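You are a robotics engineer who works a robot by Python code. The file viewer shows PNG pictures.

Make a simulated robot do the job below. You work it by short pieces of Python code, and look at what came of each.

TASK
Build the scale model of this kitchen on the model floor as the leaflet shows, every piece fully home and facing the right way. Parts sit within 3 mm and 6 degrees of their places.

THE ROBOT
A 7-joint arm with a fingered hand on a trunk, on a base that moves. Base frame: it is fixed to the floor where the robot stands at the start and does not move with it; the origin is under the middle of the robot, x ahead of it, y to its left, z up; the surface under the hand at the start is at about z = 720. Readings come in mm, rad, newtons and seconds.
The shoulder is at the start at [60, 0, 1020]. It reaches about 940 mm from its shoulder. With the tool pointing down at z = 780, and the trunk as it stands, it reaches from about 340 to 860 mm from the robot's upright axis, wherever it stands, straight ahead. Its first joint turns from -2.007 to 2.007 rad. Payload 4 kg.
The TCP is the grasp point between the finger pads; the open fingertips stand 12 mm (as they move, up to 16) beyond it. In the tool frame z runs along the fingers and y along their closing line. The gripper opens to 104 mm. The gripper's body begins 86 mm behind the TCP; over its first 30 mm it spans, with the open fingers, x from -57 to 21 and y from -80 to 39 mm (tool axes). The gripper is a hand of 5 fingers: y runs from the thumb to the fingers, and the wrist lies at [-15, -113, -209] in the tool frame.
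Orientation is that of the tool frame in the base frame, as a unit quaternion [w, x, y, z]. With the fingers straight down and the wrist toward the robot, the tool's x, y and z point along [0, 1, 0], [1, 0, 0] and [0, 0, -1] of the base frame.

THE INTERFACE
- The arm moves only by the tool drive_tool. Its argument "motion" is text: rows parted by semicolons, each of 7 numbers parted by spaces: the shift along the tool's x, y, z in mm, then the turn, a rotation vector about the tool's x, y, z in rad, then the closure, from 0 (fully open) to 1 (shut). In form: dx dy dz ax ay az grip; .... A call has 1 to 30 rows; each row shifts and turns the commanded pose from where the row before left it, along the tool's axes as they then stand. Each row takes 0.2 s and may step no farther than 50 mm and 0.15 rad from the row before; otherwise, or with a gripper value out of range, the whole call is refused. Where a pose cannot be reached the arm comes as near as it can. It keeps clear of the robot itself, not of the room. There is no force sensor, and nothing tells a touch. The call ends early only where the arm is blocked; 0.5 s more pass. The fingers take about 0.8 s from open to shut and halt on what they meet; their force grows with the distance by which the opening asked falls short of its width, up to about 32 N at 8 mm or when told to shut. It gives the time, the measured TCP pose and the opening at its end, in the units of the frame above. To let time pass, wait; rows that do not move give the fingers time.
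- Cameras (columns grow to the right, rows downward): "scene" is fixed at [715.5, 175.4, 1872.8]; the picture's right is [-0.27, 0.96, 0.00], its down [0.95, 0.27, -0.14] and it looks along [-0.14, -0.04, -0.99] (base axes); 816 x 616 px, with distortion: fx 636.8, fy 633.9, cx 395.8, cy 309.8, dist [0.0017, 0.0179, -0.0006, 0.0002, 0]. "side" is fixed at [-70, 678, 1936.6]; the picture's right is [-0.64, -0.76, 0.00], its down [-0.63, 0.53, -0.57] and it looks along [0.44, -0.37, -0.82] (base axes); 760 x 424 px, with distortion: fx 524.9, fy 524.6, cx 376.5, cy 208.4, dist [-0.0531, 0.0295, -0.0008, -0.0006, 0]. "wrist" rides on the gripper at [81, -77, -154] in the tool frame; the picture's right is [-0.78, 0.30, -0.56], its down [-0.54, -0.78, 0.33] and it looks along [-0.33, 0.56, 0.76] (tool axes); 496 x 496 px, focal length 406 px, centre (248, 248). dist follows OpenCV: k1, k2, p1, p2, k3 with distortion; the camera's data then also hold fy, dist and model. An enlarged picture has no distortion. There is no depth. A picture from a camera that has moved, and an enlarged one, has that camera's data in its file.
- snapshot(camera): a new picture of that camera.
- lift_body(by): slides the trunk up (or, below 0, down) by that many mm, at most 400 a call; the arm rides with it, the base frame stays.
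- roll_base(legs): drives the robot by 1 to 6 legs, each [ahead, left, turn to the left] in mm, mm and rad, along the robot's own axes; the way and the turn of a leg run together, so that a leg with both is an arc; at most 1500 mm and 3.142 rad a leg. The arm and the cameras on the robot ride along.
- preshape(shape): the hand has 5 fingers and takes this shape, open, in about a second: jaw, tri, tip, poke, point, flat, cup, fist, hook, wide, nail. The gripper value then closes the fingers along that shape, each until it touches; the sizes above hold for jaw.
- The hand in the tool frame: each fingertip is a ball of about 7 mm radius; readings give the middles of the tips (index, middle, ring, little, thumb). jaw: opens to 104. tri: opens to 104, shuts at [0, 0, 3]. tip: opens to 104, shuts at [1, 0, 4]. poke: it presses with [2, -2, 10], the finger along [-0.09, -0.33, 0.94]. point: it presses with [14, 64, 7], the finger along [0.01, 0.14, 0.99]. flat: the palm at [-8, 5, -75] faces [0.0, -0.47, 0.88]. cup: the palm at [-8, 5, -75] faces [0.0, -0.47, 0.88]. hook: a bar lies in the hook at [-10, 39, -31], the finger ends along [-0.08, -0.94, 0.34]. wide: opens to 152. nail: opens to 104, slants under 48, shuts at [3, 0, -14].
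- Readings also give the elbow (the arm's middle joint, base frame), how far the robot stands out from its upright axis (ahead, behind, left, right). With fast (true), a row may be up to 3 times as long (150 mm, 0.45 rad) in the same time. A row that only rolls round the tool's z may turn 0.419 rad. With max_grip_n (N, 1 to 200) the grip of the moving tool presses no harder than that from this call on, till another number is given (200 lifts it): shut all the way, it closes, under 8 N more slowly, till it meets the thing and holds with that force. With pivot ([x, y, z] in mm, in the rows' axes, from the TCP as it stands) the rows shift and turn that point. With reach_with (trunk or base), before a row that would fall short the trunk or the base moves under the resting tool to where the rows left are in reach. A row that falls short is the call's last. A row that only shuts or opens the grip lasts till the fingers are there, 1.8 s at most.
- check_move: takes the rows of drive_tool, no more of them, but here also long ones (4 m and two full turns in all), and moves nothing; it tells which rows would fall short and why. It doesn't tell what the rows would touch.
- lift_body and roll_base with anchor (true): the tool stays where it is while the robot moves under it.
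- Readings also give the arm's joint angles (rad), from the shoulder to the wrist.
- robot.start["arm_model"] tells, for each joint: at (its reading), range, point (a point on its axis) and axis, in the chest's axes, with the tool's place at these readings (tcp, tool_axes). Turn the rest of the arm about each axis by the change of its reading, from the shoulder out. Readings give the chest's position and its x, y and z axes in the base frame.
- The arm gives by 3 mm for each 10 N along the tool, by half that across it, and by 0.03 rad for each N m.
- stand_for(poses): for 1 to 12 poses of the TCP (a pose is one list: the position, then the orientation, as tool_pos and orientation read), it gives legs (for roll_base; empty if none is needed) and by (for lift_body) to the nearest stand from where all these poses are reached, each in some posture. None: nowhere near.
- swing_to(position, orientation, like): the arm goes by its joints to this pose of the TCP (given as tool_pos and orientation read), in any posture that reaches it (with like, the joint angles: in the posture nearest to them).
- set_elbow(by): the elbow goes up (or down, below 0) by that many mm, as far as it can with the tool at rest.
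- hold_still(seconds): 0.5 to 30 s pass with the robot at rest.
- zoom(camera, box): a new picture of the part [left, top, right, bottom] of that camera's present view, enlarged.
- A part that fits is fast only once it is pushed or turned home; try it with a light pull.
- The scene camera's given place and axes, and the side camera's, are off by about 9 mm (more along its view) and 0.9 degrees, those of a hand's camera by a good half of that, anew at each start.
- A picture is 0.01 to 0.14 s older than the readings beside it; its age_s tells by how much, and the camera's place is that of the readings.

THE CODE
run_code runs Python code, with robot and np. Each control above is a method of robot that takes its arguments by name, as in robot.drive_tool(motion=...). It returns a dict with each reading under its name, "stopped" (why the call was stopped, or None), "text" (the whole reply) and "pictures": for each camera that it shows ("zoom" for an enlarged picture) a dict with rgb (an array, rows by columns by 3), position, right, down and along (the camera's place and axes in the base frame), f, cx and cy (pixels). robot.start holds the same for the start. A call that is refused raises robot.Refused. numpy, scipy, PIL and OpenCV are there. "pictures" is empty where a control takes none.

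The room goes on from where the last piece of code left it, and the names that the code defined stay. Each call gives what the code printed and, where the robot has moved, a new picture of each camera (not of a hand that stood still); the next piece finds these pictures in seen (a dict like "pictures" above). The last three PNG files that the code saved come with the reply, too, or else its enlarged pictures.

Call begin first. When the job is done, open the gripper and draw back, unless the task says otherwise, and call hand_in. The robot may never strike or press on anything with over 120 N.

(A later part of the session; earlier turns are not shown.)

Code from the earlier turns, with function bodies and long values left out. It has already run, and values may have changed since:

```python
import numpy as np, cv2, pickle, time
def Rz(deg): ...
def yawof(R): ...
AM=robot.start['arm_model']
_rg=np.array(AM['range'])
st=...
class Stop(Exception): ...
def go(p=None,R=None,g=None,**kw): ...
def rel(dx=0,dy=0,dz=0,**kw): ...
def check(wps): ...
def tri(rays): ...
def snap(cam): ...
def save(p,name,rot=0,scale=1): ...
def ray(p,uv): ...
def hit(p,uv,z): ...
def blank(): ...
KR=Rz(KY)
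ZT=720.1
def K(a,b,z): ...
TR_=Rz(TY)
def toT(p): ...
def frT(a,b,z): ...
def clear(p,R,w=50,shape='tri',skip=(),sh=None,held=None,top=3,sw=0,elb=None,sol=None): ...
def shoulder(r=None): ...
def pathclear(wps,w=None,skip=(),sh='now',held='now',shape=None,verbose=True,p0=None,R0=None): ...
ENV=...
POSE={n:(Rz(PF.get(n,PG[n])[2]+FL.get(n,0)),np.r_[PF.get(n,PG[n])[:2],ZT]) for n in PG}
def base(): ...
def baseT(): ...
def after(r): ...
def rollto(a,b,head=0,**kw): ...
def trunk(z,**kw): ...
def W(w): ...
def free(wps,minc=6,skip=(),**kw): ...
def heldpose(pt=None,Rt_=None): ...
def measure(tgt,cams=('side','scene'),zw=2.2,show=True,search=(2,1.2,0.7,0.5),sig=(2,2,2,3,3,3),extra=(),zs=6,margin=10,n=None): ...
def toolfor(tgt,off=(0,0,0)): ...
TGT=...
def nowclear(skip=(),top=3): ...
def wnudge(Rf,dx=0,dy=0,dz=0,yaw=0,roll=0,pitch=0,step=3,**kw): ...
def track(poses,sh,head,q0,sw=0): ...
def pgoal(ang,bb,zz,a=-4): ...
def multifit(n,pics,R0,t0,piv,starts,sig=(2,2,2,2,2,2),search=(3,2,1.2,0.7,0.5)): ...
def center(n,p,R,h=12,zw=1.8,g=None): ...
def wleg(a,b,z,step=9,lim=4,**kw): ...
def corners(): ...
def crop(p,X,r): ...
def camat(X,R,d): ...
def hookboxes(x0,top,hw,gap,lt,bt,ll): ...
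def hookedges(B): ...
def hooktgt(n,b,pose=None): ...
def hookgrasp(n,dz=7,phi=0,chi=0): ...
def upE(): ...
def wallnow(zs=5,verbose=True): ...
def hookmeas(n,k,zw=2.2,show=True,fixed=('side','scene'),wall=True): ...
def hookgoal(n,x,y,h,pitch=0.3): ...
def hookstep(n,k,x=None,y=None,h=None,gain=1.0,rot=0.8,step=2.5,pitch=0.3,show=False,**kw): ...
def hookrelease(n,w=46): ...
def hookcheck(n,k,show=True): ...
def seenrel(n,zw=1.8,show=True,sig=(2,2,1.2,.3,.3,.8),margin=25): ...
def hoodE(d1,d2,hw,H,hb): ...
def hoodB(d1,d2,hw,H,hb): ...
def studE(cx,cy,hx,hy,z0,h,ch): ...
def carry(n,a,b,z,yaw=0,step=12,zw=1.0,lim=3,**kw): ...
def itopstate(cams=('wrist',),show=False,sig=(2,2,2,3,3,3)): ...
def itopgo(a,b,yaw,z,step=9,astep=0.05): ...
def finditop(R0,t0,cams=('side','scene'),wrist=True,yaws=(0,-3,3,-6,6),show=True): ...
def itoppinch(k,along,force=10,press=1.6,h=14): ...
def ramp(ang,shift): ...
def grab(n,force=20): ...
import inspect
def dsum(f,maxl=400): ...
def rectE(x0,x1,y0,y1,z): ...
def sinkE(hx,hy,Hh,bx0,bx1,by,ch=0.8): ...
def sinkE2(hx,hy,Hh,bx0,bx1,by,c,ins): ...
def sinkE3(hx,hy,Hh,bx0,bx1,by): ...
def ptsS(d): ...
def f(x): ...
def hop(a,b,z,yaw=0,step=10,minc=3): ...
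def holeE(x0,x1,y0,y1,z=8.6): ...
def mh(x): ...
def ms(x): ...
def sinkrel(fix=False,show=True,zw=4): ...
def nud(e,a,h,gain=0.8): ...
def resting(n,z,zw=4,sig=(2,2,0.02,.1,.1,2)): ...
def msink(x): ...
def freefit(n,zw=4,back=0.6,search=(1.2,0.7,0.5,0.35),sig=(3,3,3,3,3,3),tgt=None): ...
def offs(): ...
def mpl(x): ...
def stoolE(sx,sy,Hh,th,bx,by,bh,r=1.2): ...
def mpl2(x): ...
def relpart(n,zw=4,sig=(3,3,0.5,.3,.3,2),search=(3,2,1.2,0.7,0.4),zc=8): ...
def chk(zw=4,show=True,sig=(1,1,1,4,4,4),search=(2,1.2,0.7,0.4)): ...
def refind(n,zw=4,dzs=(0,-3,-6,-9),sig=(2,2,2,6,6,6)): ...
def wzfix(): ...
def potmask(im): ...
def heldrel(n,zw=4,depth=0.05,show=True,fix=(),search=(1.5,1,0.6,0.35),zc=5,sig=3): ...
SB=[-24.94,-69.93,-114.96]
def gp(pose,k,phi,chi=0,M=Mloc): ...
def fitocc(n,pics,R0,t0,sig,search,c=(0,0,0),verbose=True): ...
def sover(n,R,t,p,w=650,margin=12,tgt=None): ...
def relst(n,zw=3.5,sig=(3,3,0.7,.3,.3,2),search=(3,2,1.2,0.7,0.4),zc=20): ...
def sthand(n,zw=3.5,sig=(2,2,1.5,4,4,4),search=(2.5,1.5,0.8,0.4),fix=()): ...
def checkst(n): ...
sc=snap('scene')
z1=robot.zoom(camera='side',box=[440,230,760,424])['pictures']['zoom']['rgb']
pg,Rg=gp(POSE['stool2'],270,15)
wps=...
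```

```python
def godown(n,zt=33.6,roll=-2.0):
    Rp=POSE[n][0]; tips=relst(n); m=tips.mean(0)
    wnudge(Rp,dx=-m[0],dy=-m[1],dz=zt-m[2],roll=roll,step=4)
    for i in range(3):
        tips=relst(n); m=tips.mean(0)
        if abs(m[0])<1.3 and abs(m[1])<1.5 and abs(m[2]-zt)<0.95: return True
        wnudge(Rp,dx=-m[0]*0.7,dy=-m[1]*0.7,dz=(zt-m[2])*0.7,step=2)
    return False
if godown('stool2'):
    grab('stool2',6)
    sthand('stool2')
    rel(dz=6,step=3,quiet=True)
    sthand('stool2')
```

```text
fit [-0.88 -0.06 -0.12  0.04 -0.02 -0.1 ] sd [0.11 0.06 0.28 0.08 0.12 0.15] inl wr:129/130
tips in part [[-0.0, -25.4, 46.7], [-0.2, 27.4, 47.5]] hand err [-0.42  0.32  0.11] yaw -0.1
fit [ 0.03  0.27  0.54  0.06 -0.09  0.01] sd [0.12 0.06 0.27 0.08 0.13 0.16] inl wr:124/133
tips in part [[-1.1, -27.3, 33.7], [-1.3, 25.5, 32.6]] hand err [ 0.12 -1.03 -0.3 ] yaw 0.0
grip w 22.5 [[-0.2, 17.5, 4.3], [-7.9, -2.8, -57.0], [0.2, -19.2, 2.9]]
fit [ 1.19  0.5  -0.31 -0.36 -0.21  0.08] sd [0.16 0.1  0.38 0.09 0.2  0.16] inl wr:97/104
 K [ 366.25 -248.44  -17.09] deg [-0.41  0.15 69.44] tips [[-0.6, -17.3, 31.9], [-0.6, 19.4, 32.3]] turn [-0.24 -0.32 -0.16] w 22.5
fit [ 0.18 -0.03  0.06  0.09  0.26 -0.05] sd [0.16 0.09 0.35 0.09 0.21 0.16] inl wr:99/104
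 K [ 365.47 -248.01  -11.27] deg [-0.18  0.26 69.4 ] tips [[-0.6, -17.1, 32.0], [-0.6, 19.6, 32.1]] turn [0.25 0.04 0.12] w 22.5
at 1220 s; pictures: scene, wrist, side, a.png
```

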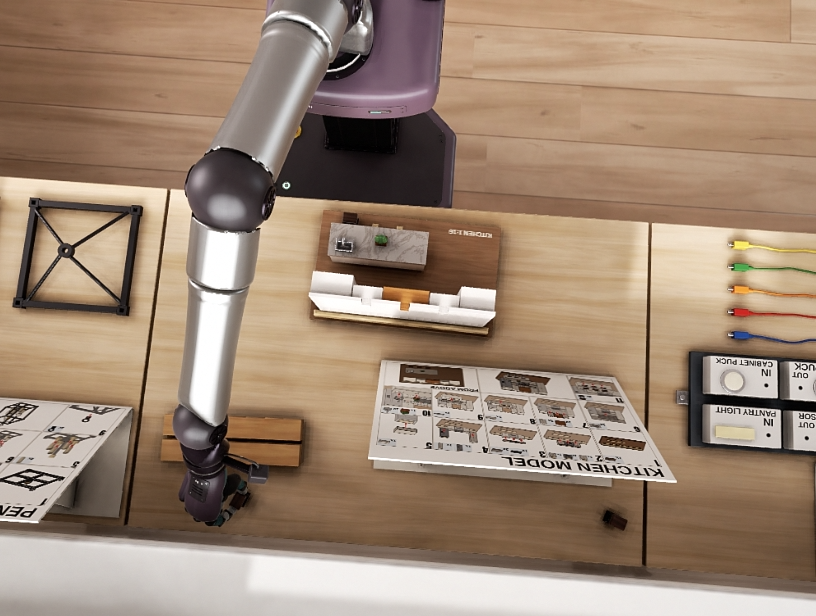

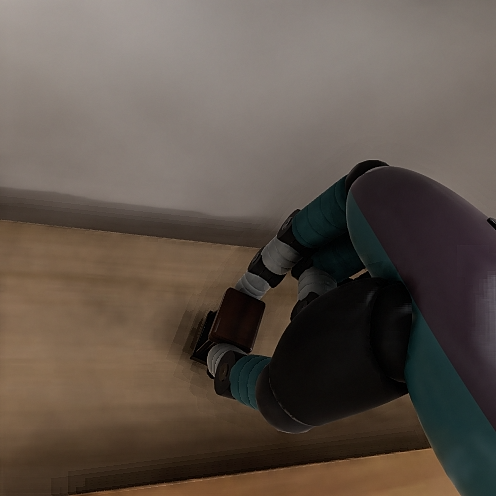

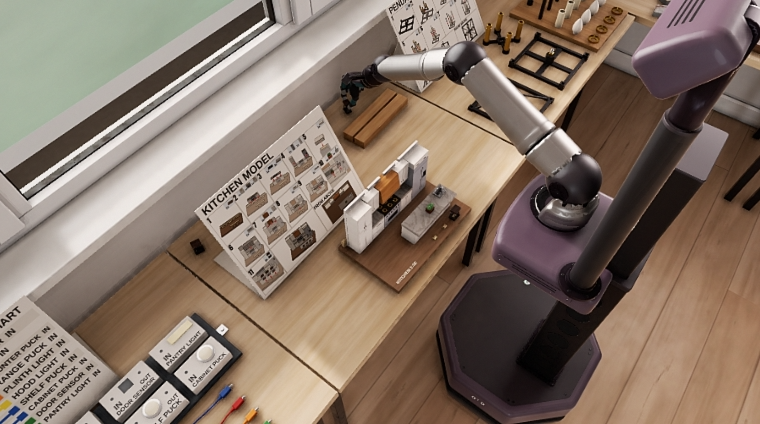

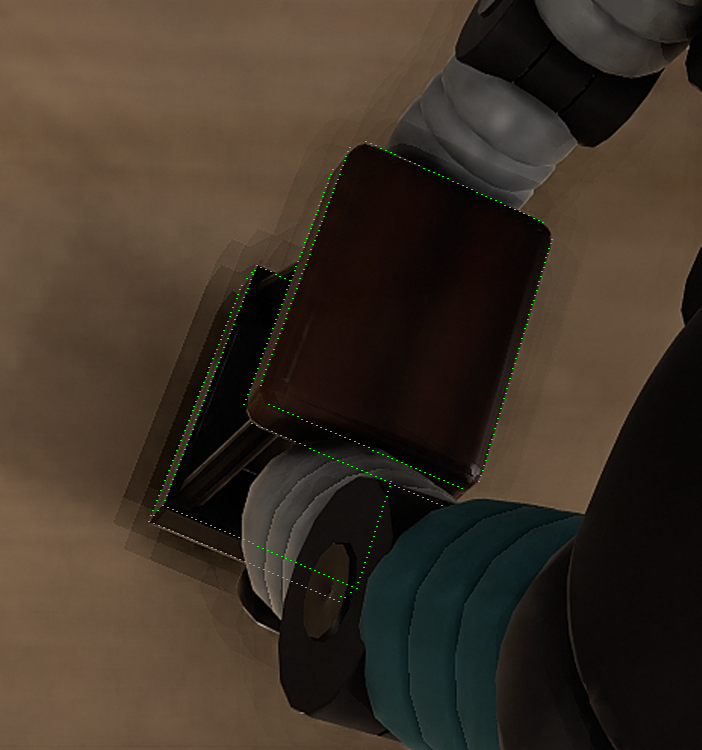

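```python
def hopT(a,b,h,yaw,step=12,minc=4):
    p_,R_=toolfor((Rz(yaw),frT(a,b,ZT+h))); free([(p_,R_,1.0)],minc=minc,step=step,astep=0.04,quiet=True)
y0=np.degrees(np.arctan2(POSE['stool2'][0][1,0],POSE['stool2'][0][0,0])); print(y0)
for a,b,h,yw in [(900,-238,8,y0),(893,-238,40,y0),(750,-260,40,y0),(720,-280,10,y0-10),(560,-300,10,y0-45)]:
    hopT(a,b,h,yw)
    sthand('stool2',sig=(1.5,1.5,1,4,4,4))
    if not sthand.ok: raise Stop('moved')
print(st.r['joint angles'],st.r['elbow'])
```

```text
79.79254305785717
clear [(7.3, 'table/held'), (14.2, 'rack/hand'), (37.2, 'room/hand')]
fit [ 0.02 -0.02 -0.09  0.09  0.47 -0.08] sd [0.15 0.09 0.35 0.09 0.2  0.16] inl wr:101/105
 K [ 340.61 -249.52  -11.17] deg [ 0.2   0.41 69.29] tips [[-0.5, -17.1, 32.2], [-0.6, 19.6, 32.0]] turn [ 0.44 -0.    0.2 ] w 22.5
clear [(14.2, 'table/held'), (16.7, 'rack/held'), (16.9, 'rack/hand'), (48.9, 'sill/hand')]
fit [-0.1   0.04  0.18 -0.17 -0.39  0.05] sd [0.16 0.09 0.34 0.09 0.22 0.15] inl wr:102/104
 K [ 334.77 -249.54   21.82] deg [-0.31 -0.02 69.31] tips [[-0.6, -17.2, 31.9], [-0.6, 19.5, 32.0]] turn [-0.38 -0.1  -0.16] w 22.5
clear [(10.0, 'rack/held'), (40.0, 'table/held'), (55.8, 'sill/hand'), (109.1, 'wall/hand')]
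fit [-0.01 -0.26 -0.03 -0.3  -0.25  0.99] sd [0.17 0.1  0.37 0.09 0.25 0.17] inl wr:100/102
 K [ 190.63 -278.29   22.54] deg [-0.24  0.15 70.43] tips [[-0.6, -17.2, 31.8], [-0.0, 19.6, 32.1]] turn [-0.03 -0.21 -1.04] w 22.2
clear [(10.0, 'table/held'), (29.7, 'rack/held'), (42.0, 'rack/hand'), (90.1, 'wall/hand')]
fit [-0.08  0.04  0.08 -0.12 -0.19  0.04] sd [0.14 0.12 0.35 0.12 0.22 0.17] inl wr:100/103
 K [ 161.32 -297.94   -7.02] deg [-0.14 -0.   59.35] tips [[-0.6, -17.2, 31.7], [0.0, 19.5, 32.1]] turn [-0.2  -0.04 -0.1 ] w 22.2
clear [(10.0, 'table/held'), (56.3, 'rack/hand'), (57.9, 'wall/hand'), (65.4, 'ofc/hand')]
fit [ 0.01  0.08  0.05 -0.11 -0.02 -0.  ] sd [0.06 0.17 0.36 0.19 0.14 0.17] inl wr:98/102
 K [   2.98 -323.12   -8.27] deg [-0.03  0.12 24.54] tips [[-0.7, -17.3, 31.6], [-0.1, 19.4, 32.1]] turn [-0.1  -0.04 -0.03] w 22.2
[0.649, 0.782, 0.351, 2.264, 0.75, -0.752, 0.012] [424.9, -190.0, 1297.8]
at 1230 s; pictures: scene, wrist, side, a.png
```

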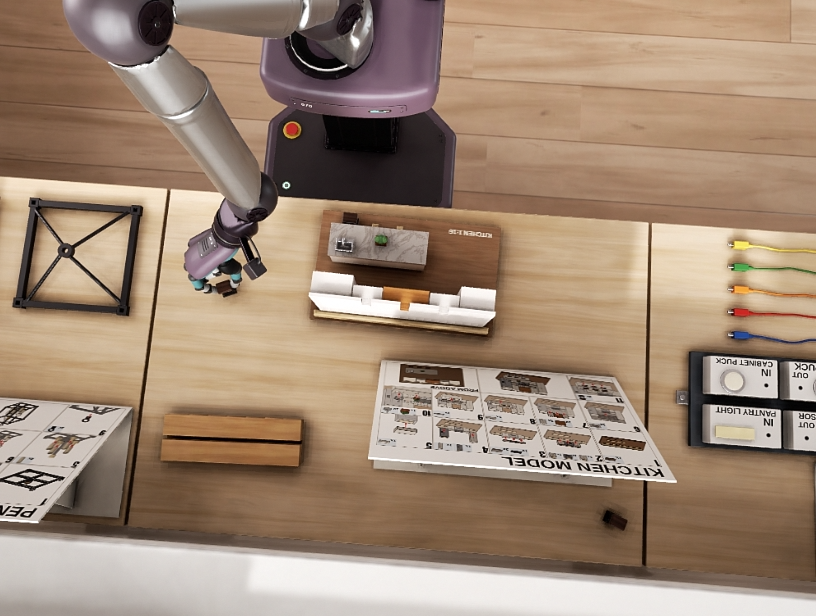

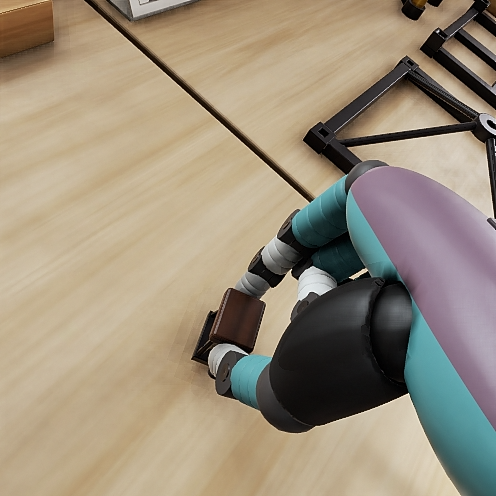

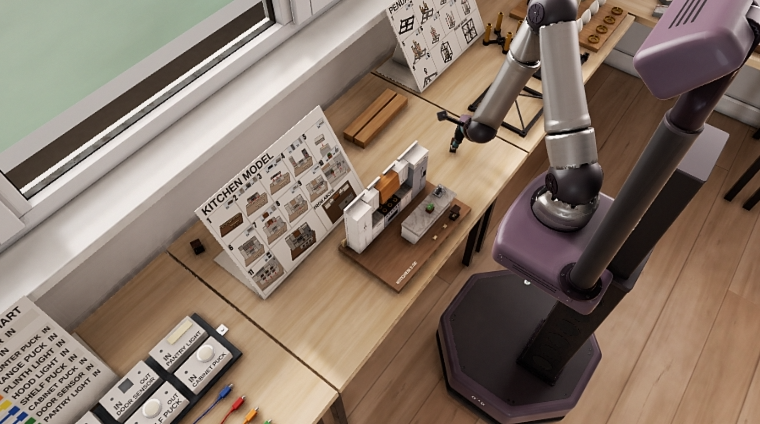

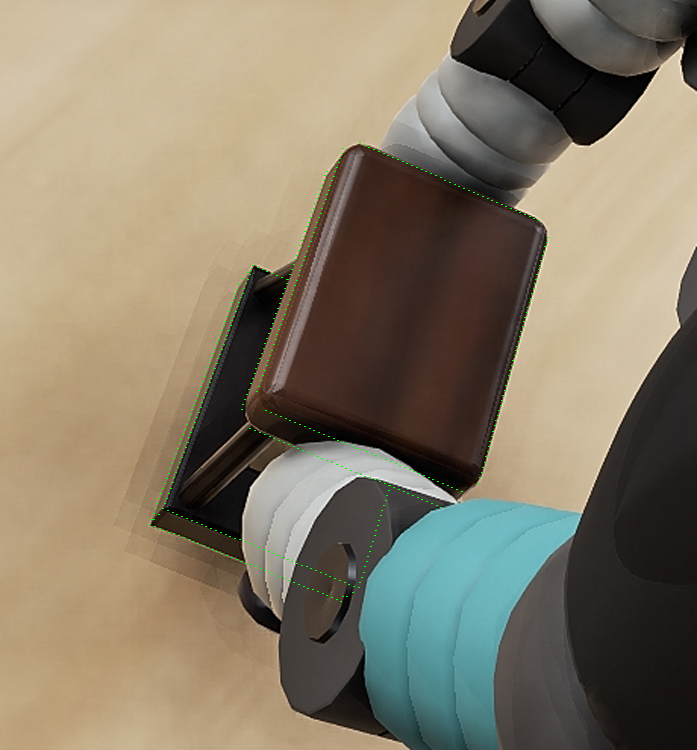

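```python
R,t=heldpose(); h=t[2]-ZT; print(h)
rel(dz=-(POSE['stool2'][1][2]-ZT)+0.2,step=3,quiet=True)
sthand('stool2',sig=(1.5,1.5,1,4,4,4))
if POSE['stool2'][1][2]-ZT>1.3: rel(dz=-(POSE['stool2'][1][2]-ZT)+0.2,step=2,quiet=True)
go(g=W(38),quiet=True); st.held=None; robot.hold_still(seconds=0.5)
R,t=POSE['stool2']; POSE['stool2']=(Rz(np.degrees(np.arctan2(R[1,0],R[0,0]))),np.r_[t[:2],ZT])
rel(dz=25,step=8,quiet=True)
free([(st.p+[0,0,40],st.R,st.g)],quiet=True)
r=robot.roll_base(legs=[[-160,0,0]],anchor=True); after(r)
print(baseT(),toT(st.p),st.r['joint angles'],st.r['elbow'])
blank()
```

```text
10.142577835200882
fit [ 0.54  0.21  0.36  0.46  0.06 -2.06] sd [0.06 0.17 0.35 0.19 0.13 0.15] inl wr:102/103
 K [   3.15 -322.36  -17.99] deg [ 0.51 -0.16 22.51] tips [[-0.6, -17.2, 31.4], [-0.3, 19.5, 31.9]] turn [-0.16  0.16  2.1 ] w 22.3
clear [(21.6, 'stool2/hand'), (56.5, 'table/hand'), (76.7, 'wall/hand')]
(array([ -39.03, -123.1 ]), np.float64(-0.029304919295634946)) [ 559.5  -297.63  817.8 ] [0.447, 0.784, 0.314, 1.787, 1.438, -0.581, -0.634] [288.3, -173.7, 1298.2]
at 1239 s; pictures: scene, wrist, side
```

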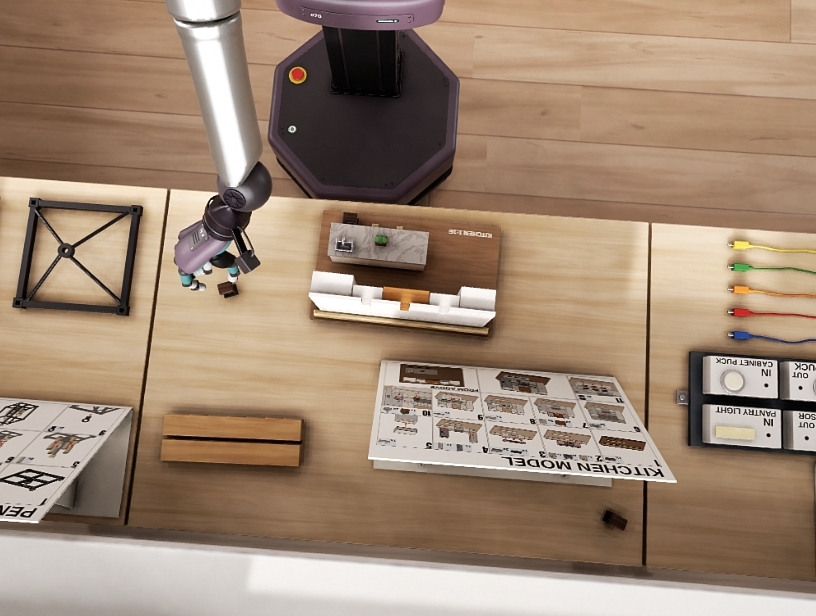

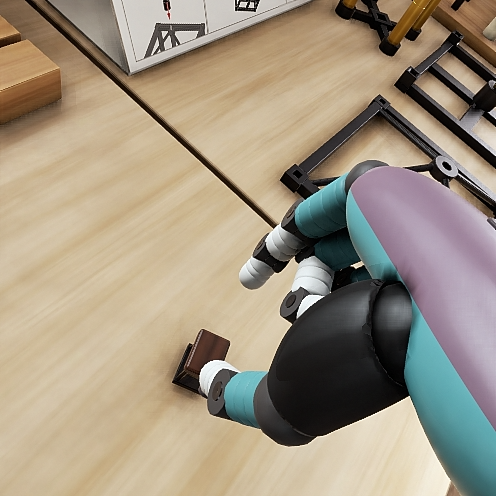

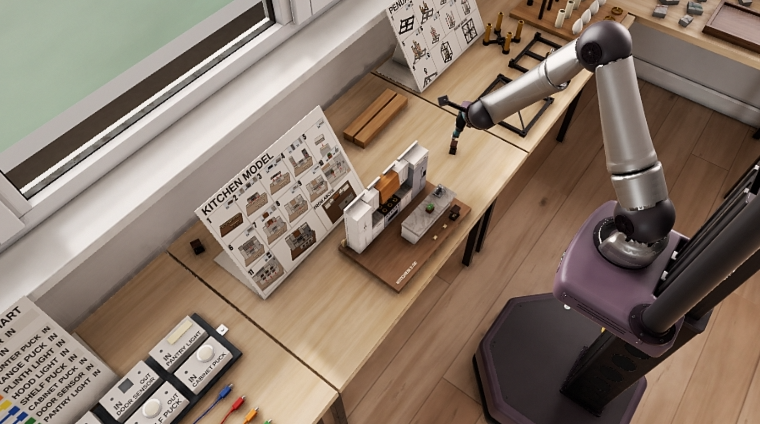

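```python
pg,Rg=gp(POSE['stool2'],270,15); pg2,Rg2=gp(TGT['stool2'],270,15)
wps=[(pg+[0,0,12],Rg,W(38)),(pg,Rg,W(38)),(K(-146,-250,30),Rg2,W(38)),(K(-150,-225,85),Rg2,W(38)),(K(-150,SB[1],85),Rg2,W(38)),(pg2,Rg2,W(38))]
c=check(wps)
Q_=track([(w[0],w[1]) for w in wps],shoulder(),base()[1],st.r['joint angles'])
print(Q_)
print([ (j['range']) for j in AM['joints']] if isinstance(AM,dict) and 'joints' in AM else _rg)
blank()
```

```text
every row is in reach
fingertips at the last pose, as now bent (base frame): [[427.0, 22.0, 772.0], [400.0, 48.0, 819.0], [382.0, 49.0, 823.0], [369.0, 47.0, 826.0], [417.0, 75.0, 773.0]]
[[ 0.21  0.88  0.    1.74  1.45 -0.41 -0.47]
 [ 0.21  0.91  0.    1.74  1.4  -0.42 -0.41]
 [-0.06  0.75  0.    2.13  1.66 -0.67  0.  ]
 [-0.14  0.57  0.    2.16  1.9  -0.73 -0.21]
 [-0.55  0.66  0.    1.97  2.27 -0.94 -0.22]
 [-0.54  0.79  0.    1.93  2.2  -0.87 -0.12]]
[[-1.95  1.95]
 [-0.31  2.71]
 [-2.57  2.57]
 [ 0.03  2.65]
 [-2.86  2.86]
 [-2.01  2.01]
 [-3.    3.  ]]
at 1239 s; pictures: scene, wrist, side
```

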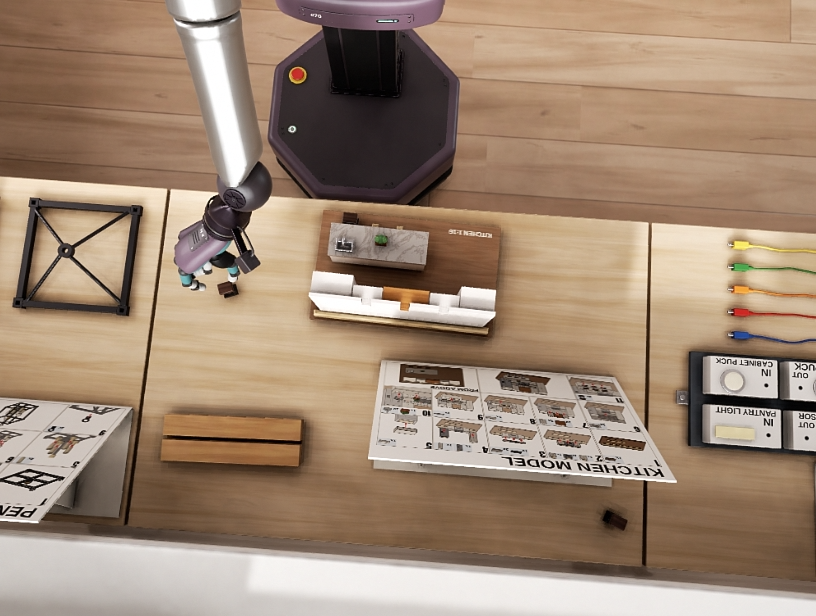

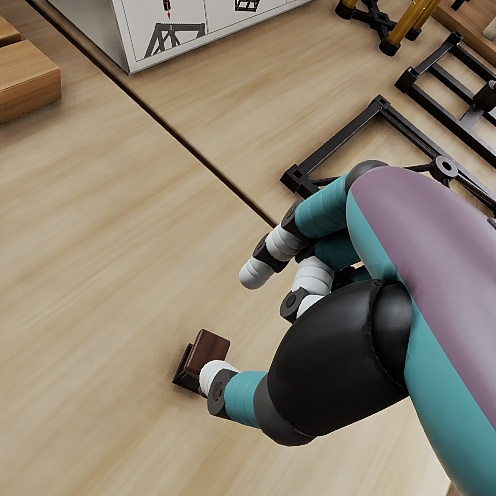

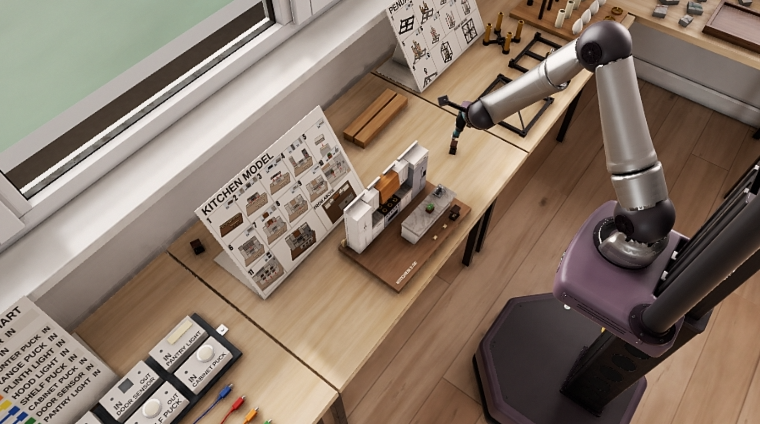

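```python
free([(pg+[0,0,30],Rg,W(38)),(pg+[0,0,12],Rg,W(38))],minc=2,step=12,quiet=True)
if godown('stool2',zt=33.9):
    POSE['stool2']=relst.pose
    grab('stool2',6)
    sthand('stool2')
    rel(dz=7,step=3,quiet=True)
    sthand('stool2')
```

```text
clear [(8.2, 'stool2/hand'), (39.1, 'table/hand'), (69.2, 'wall/hand')]
fit [ 0.21 -0.84 -0.45  0.05 -0.03  0.31] sd [0.05 0.11 0.28 0.11 0.08 0.16] inl wr:128/130
tips in part [[1.4, -27.4, 46.0], [0.6, 27.4, 47.3]] hand err [ 0.84  0.39 -0.27] yaw 0.3
fit [ 0.6   0.72  0.47  0.   -0.16  0.3 ] sd [0.07 0.15 0.36 0.15 0.11 0.18] inl wr:100/131
tips in part [[0.2, -29.5, 34.4], [-0.6, 25.3, 34.0]] hand err [ 1.67 -1.32  0.06] yaw 0.3
fit [-1.1  -0.31 -0.08 -0.04 -0.1   0.29] sd [0.06 0.13 0.27 0.11 0.09 0.15] inl wr:135/136
tips in part [[0.2, -27.0, 33.0], [-0.6, 27.9, 32.7]] hand err [ 1.02 -0.49 -1.12] yaw 0.3
fit [ 0.35 -0.52  0.11 -0.1  -0.17  0.24] sd [0.06 0.13 0.27 0.11 0.09 0.15] inl wr:135/136
tips in part [[0.4, -26.3, 33.6], [-0.4, 28.5, 33.2]] hand err [ 0.46  0.4  -1.28] yaw 0.2
grip w 20.0 [[-0.6, 16.7, 4.8], [-9.4, -3.0, -57.2], [0.2, -19.3, 2.9]]
fit [-0.96 -0.35  1.08  0.31  0.12  0.4 ] sd [0.07 0.19 0.36 0.24 0.15 0.16] inl wr:98/101
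 K [   2.96 -321.67  -16.73] deg [ 0.12  0.05 23.14] tips [[-0.8, -16.9, 33.8], [-0.3, 19.1, 34.6]] turn [ 0.42  0.08 -0.3 ] w 20.0
fit [-0.16  0.28  0.09 -0.73 -0.31  0.01] sd [0.05 0.17 0.37 0.17 0.12 0.16] inl wr:98/100
 K [   3.17 -321.91  -10.43] deg [-0.72 -0.08 23.22] tips [[-0.9, -17.2, 33.5], [-0.4, 18.8, 34.8]] turn [-0.75 -0.14 -0.22] w 20.0
at 1247 s; pictures: scene, wrist, side, a.png
```

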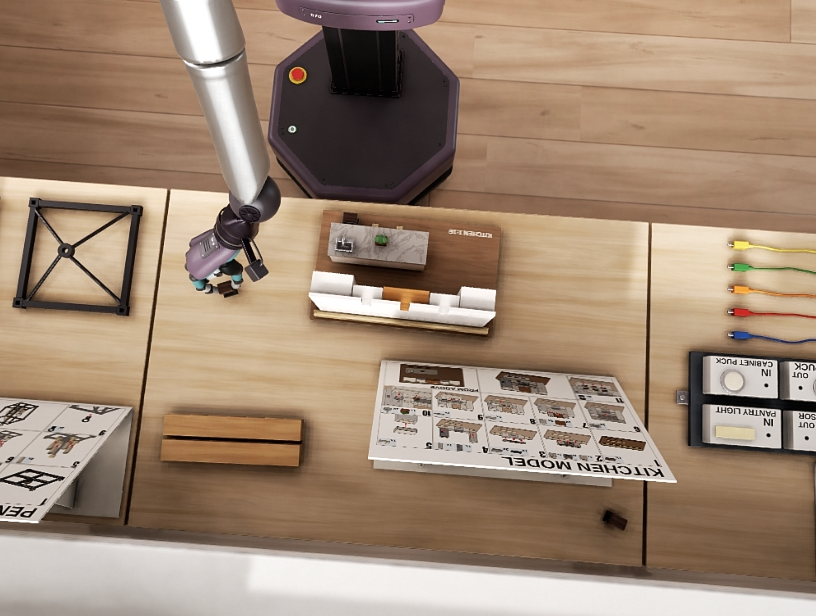

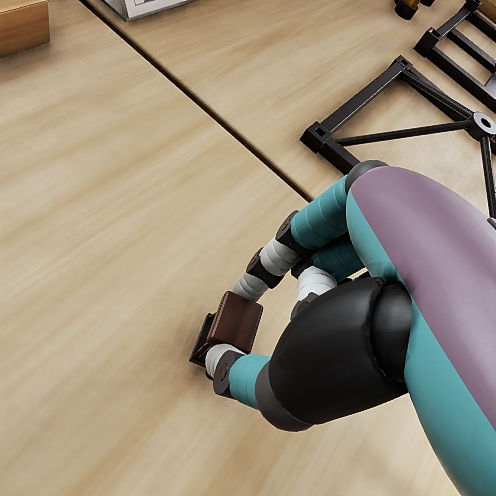

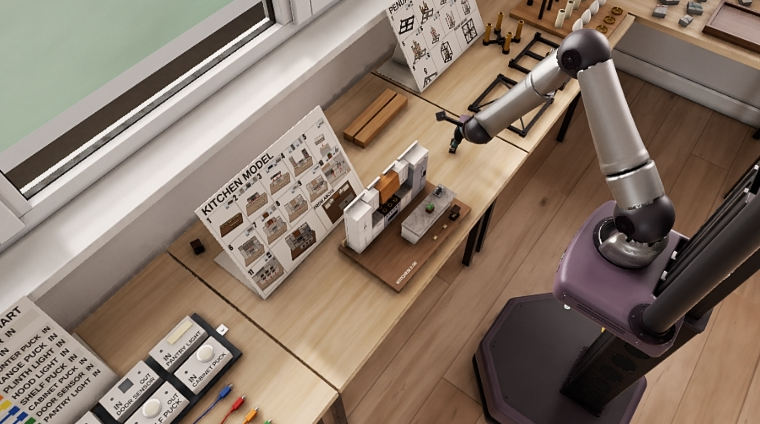

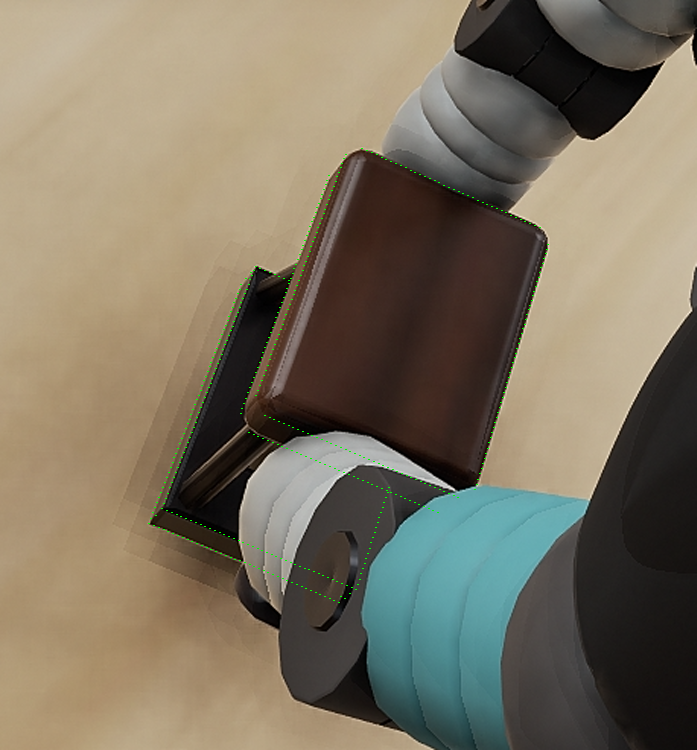

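```python
for a,b,z,yw in [(-60,-300,-10,12),(-146,-250,-8,0),(-150,-215,46,0),(-150,SB[1]+4,46,0)]:
    hop(a,b,z,yaw=yw,step=12,minc=4)
    sthand('stool2',sig=(1.5,1.5,1,4,4,4))
    if not sthand.ok: raise Stop('moved')
hop(-146,SB[1]+2,22,step=8,minc=3)
hop(-143.05,SB[1],12.5,step=5,minc=3)
heldrel('stool2',zw=3.5,depth=1.0,zc=15,fix=('side','scene'))
```

```text
clear [(7.2, 'table/held'), (57.3, 'ofc/hand'), (58.7, 'wall/hand')]
fit [ 0.01 -0.04 -0.13  0.    0.01 -0.02] sd [0.04 0.16 0.36 0.17 0.1  0.16] inl wr:99/100
 K [ -60.3  -298.5   -10.43] deg [ 0.24 -0.14 11.85] tips [[-0.8, -17.2, 33.6], [-0.4, 18.9, 34.9]] turn [-0.   -0.01  0.02] w 20.0
clear [(8.0, 'table/held'), (56.3, 'ofc/hand'), (60.4, 'itop/hand'), (61.0, 'floor/hand')]
fit [-0.02 -0.   -0.11  0.05 -0.02 -0.  ] sd [0.05 0.16 0.36 0.18 0.08 0.16] inl wr:99/100
 K [-146.05 -248.64   -7.71] deg [ 0.07  0.2  -0.08] tips [[-0.8, -17.2, 33.7], [-0.3, 18.9, 35.0]] turn [0.04 0.03 0.02] w 20.0
clear [(15.9, 'table/held'), (53.0, 'floor/held'), (56.2, 'itop/hand'), (60.5, 'floor/hand')]
fit [ 0.02 -0.05 -0.03  0.18  0.01 -0.05] sd [0.05 0.17 0.37 0.23 0.09 0.16] inl wr:98/100
 K [-148.4  -212.59   44.51] deg [ 0.26 -0.21 -0.17] tips [[-0.8, -17.1, 33.8], [-0.4, 18.9, 35.0]] turn [0.16 0.02 0.1 ] w 20.0
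clear [(8.1, 'stool1/held'), (14.1, 'itop/held'), (27.8, 'island/held'), (37.1, 'itop/hand')]
fit [ 0.34  0.02  0.2   0.26 -0.18 -1.09] sd [0.05 0.18 0.36 0.24 0.09 0.17] inl wr:99/101
 K [-145.63  -65.06   46.04] deg [ 0.36 -0.48 -1.23] tips [[-0.8, -17.1, 33.7], [-0.2, 18.9, 34.5]] turn [-0.08  0.2   1.11] w 20.0
clear [(10.2, 'itop/held'), (18.2, 'stool1/hand'), (21.4, 'stool1/held'), (22.0, 'floor/held')]
clear [(8.5, 'itop/held'), (10.3, 'stool1/hand'), (12.5, 'floor/held')]
locfloor [ 0.3   0.63 -1.09  1.14 -0.15  1.42] inl 0.71 of 341 sd [0.05 0.12 0.18]
fit [ 0.29 -0.03  0.63 -0.14  0.13  0.87] sd [0.03 0.05 0.25 0.21 0.08 0.14] inl wr:101/101 sc:53/60
stool2 off [ 0.66  1.3  11.89] deg [ 0.11 -0.13  0.88] tool-cmd [0.87 1.16 0.03] view [-0.17 -0.39 -0.91] w 19.7
at 1259 s; pictures: scene, wrist, side, a.png
```

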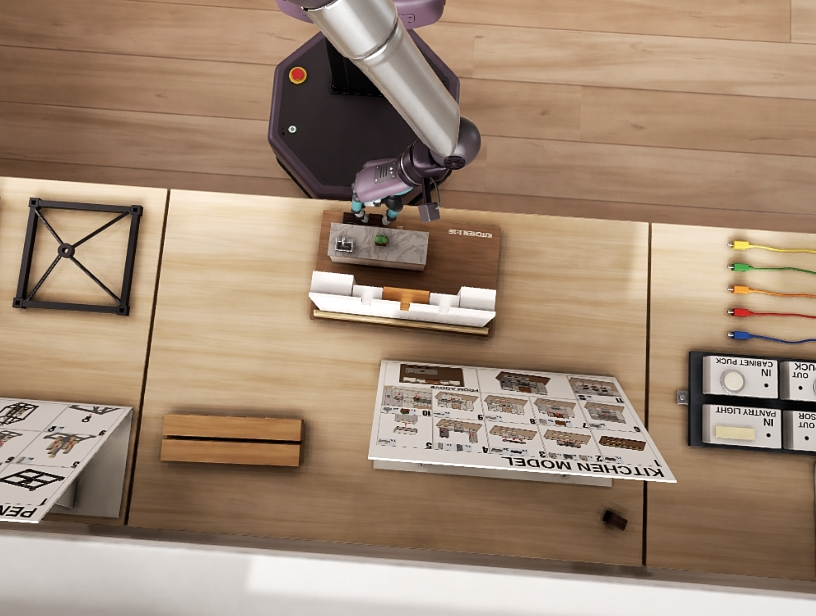

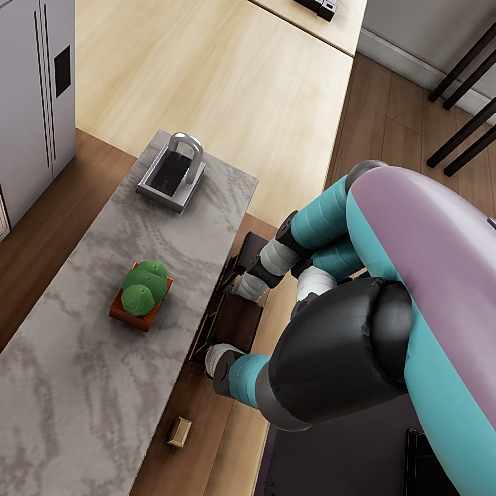

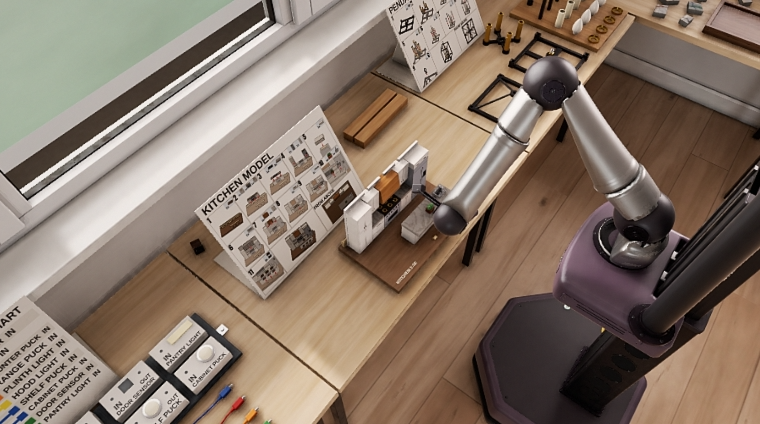

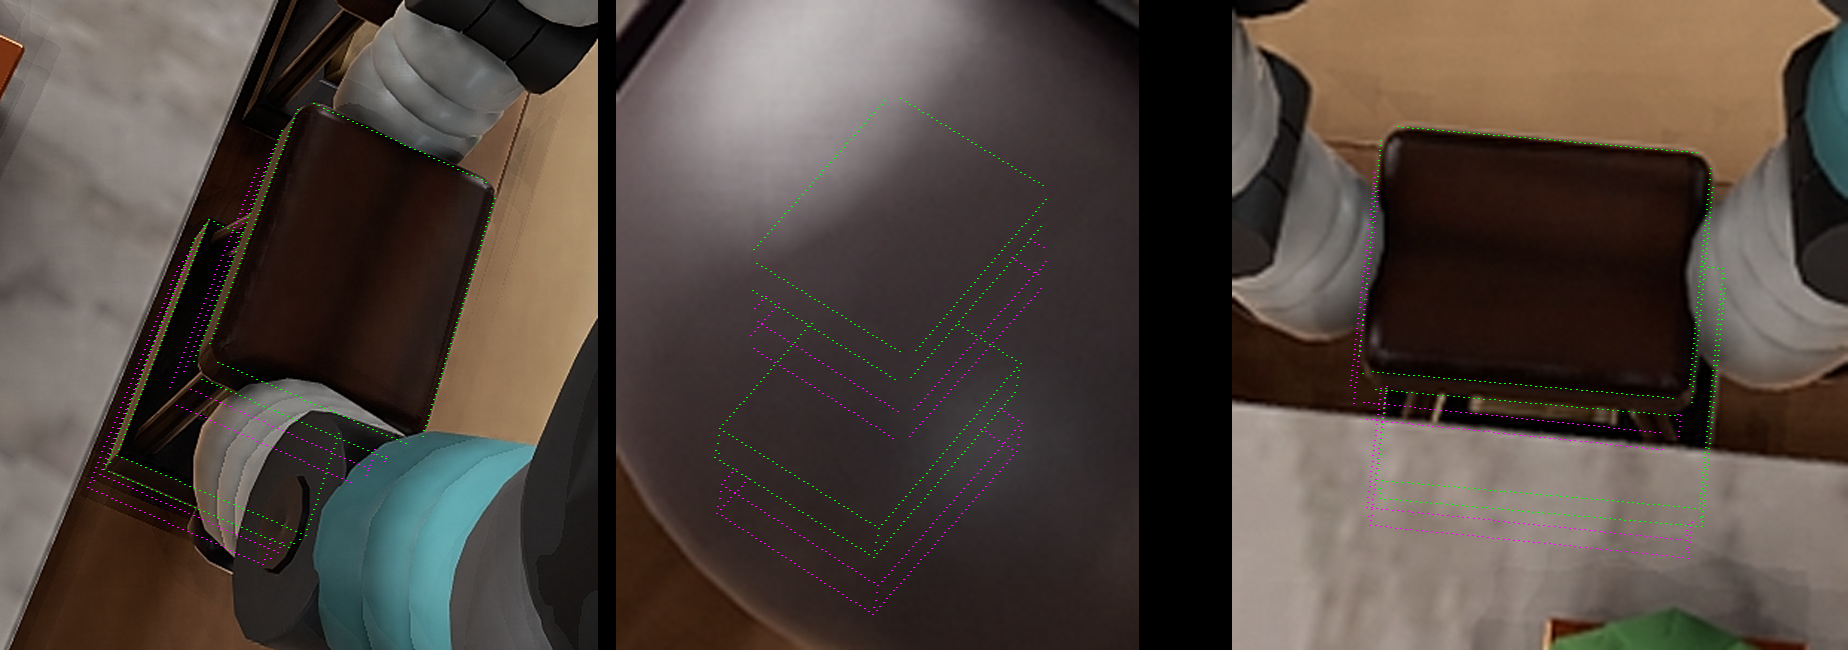

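```python
def stin(n):
    for i in range(4):
        nud(measure.e,measure.a,8.7,gain=0.7)
        heldrel(n,zw=3.5,depth=0.5,zc=15,fix=('scene',))
        if abs(measure.e[:2]).max()<0.8 and abs(measure.a).max()<1.8: break
    else: raise Stop('not aligned')
    nud(measure.e,measure.a*0.5,3.0,gain=0.6)
    heldrel(n,zw=3.5,depth=0.5,zc=15,fix=('scene',),search=(2.5,1.5,0.8,0.4))
stin('stool2')
```

```text
locfloor [ 0.64 -0.6  -0.99  0.59 -0.02  0.61] inl 0.71 of 325 sd [0.05 0.11 0.18]
fit [-0.01 -0.03 -0.19  0.03 -0.04 -0.  ] sd [0.03 0.05 0.25 0.22 0.08 0.15] inl wr:99/101 sc:43/57
stool2 off [ 0.93 -0.23  8.64] deg [ 0.02 -0.1   0.38] tool-cmd [ 1.55  0.52 -0.22] view [-0.17 -0.38 -0.91] w 19.7
locfloor [-0.51  0.02 -0.84  0.84 -0.05  0.56] inl 0.73 of 319 sd [0.05 0.12 0.17]
fit [-0.01  0.04  0.29  0.05  0.02 -0.01] sd [0.03 0.05 0.24 0.21 0.08 0.15] inl wr:100/101 sc:50/60
stool2 off [-0.33  0.09  7.96] deg [-0.01  0.48 -0.15] tool-cmd [ 1.31  0.8  -0.66] view [-0.18 -0.39 -0.9 ] w 19.7
locfloor [ 0.07 -0.05 -0.86  0.74  0.46  1.06] inl 0.67 of 322 sd [0.05 0.12 0.17]
fit [ 0.02  0.01 -0.09  0.09  0.04  0.03] sd [0.03 0.05 0.26 0.21 0.1  0.16] inl wr:97/101 sc:50/51
stool2 off [0.63 0.63 4.03] deg [ 0.06  0.08 -0.13] tool-cmd [1.89 1.34 0.29] view [-0.18 -0.39 -0.91] w 19.7
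at 1261 s; pictures: scene, wrist, side, a.png
```

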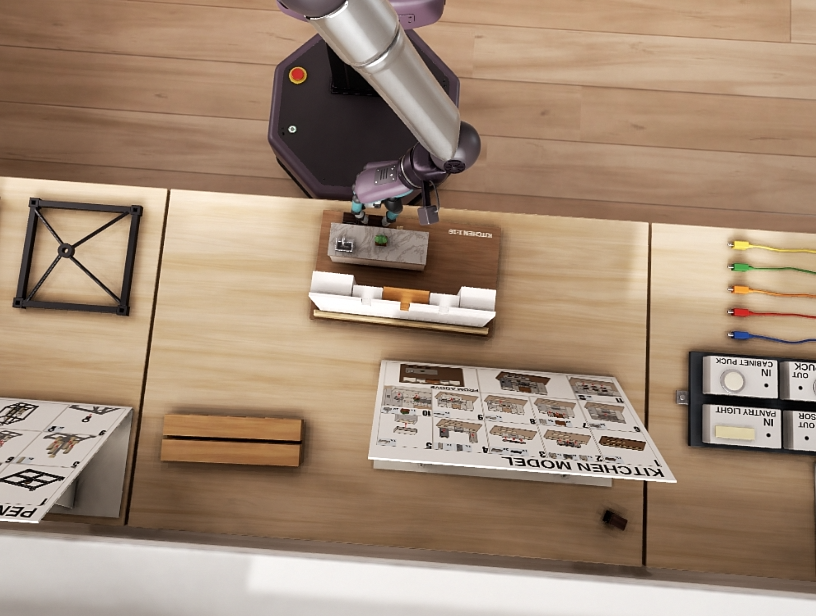

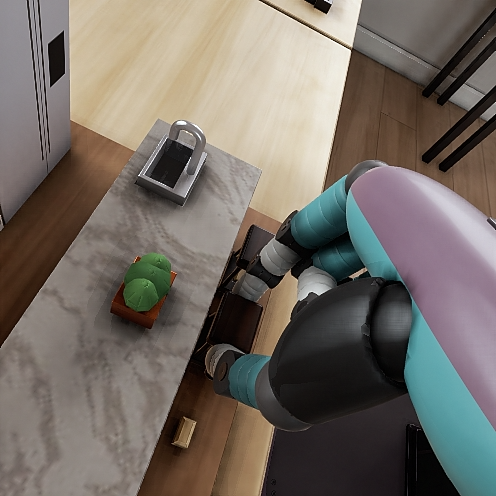

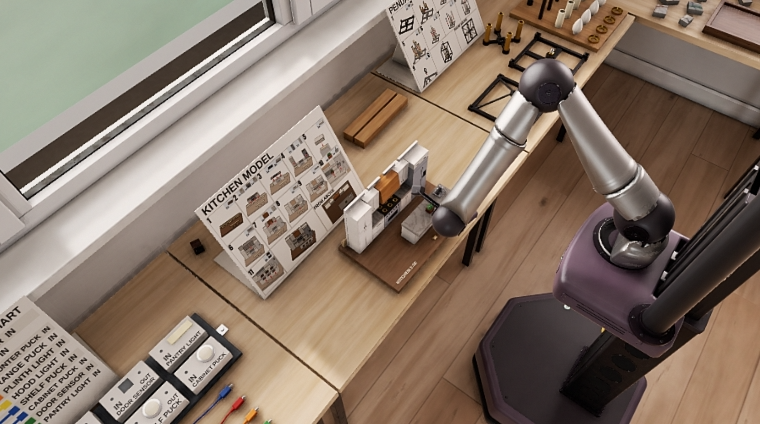

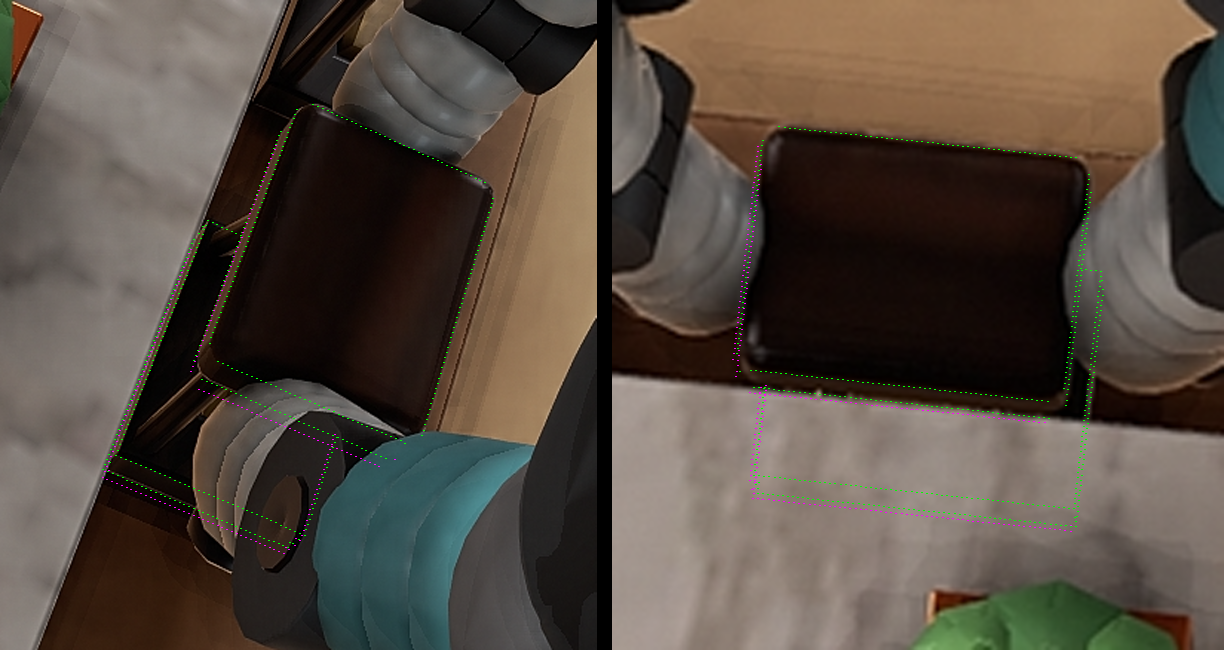

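```python
wnudge(KR,dx=-0.5,dy=-0.5,dz=-5.2,step=1.5)
heldrel('stool2',zw=3.5,depth=0.5,zc=15,fix=('scene',),search=(2.5,1.5,0.8,0.4))
print(st.r['fingertips'])
```

```text
locfloor [-0.56 -0.43 -1.15  0.5   0.45 -0.02] inl 0.70 of 317 sd [0.05 0.11 0.17]
fit [-0.02  0.2   0.02  0.39 -0.11 -0.06] sd [0.04 0.06 0.26 0.24 0.1  0.16] inl wr:78/78 sc:49/50
stool2 off [-0.29 -0.61 -0.47] deg [ 0.42 -0.12 -0.16] tool-cmd [1.33 0.35 1.09] view [-0.17 -0.38 -0.91] w 19.7
[[-0.6, 16.7, 4.8], [-8.6, -2.3, -58.1], [-24.9, -4.0, -65.2], [-37.6, -5.9, -70.1], [1.2, -18.8, 2.5]]
at 1263 s; pictures: scene, wrist, side, a.png
```

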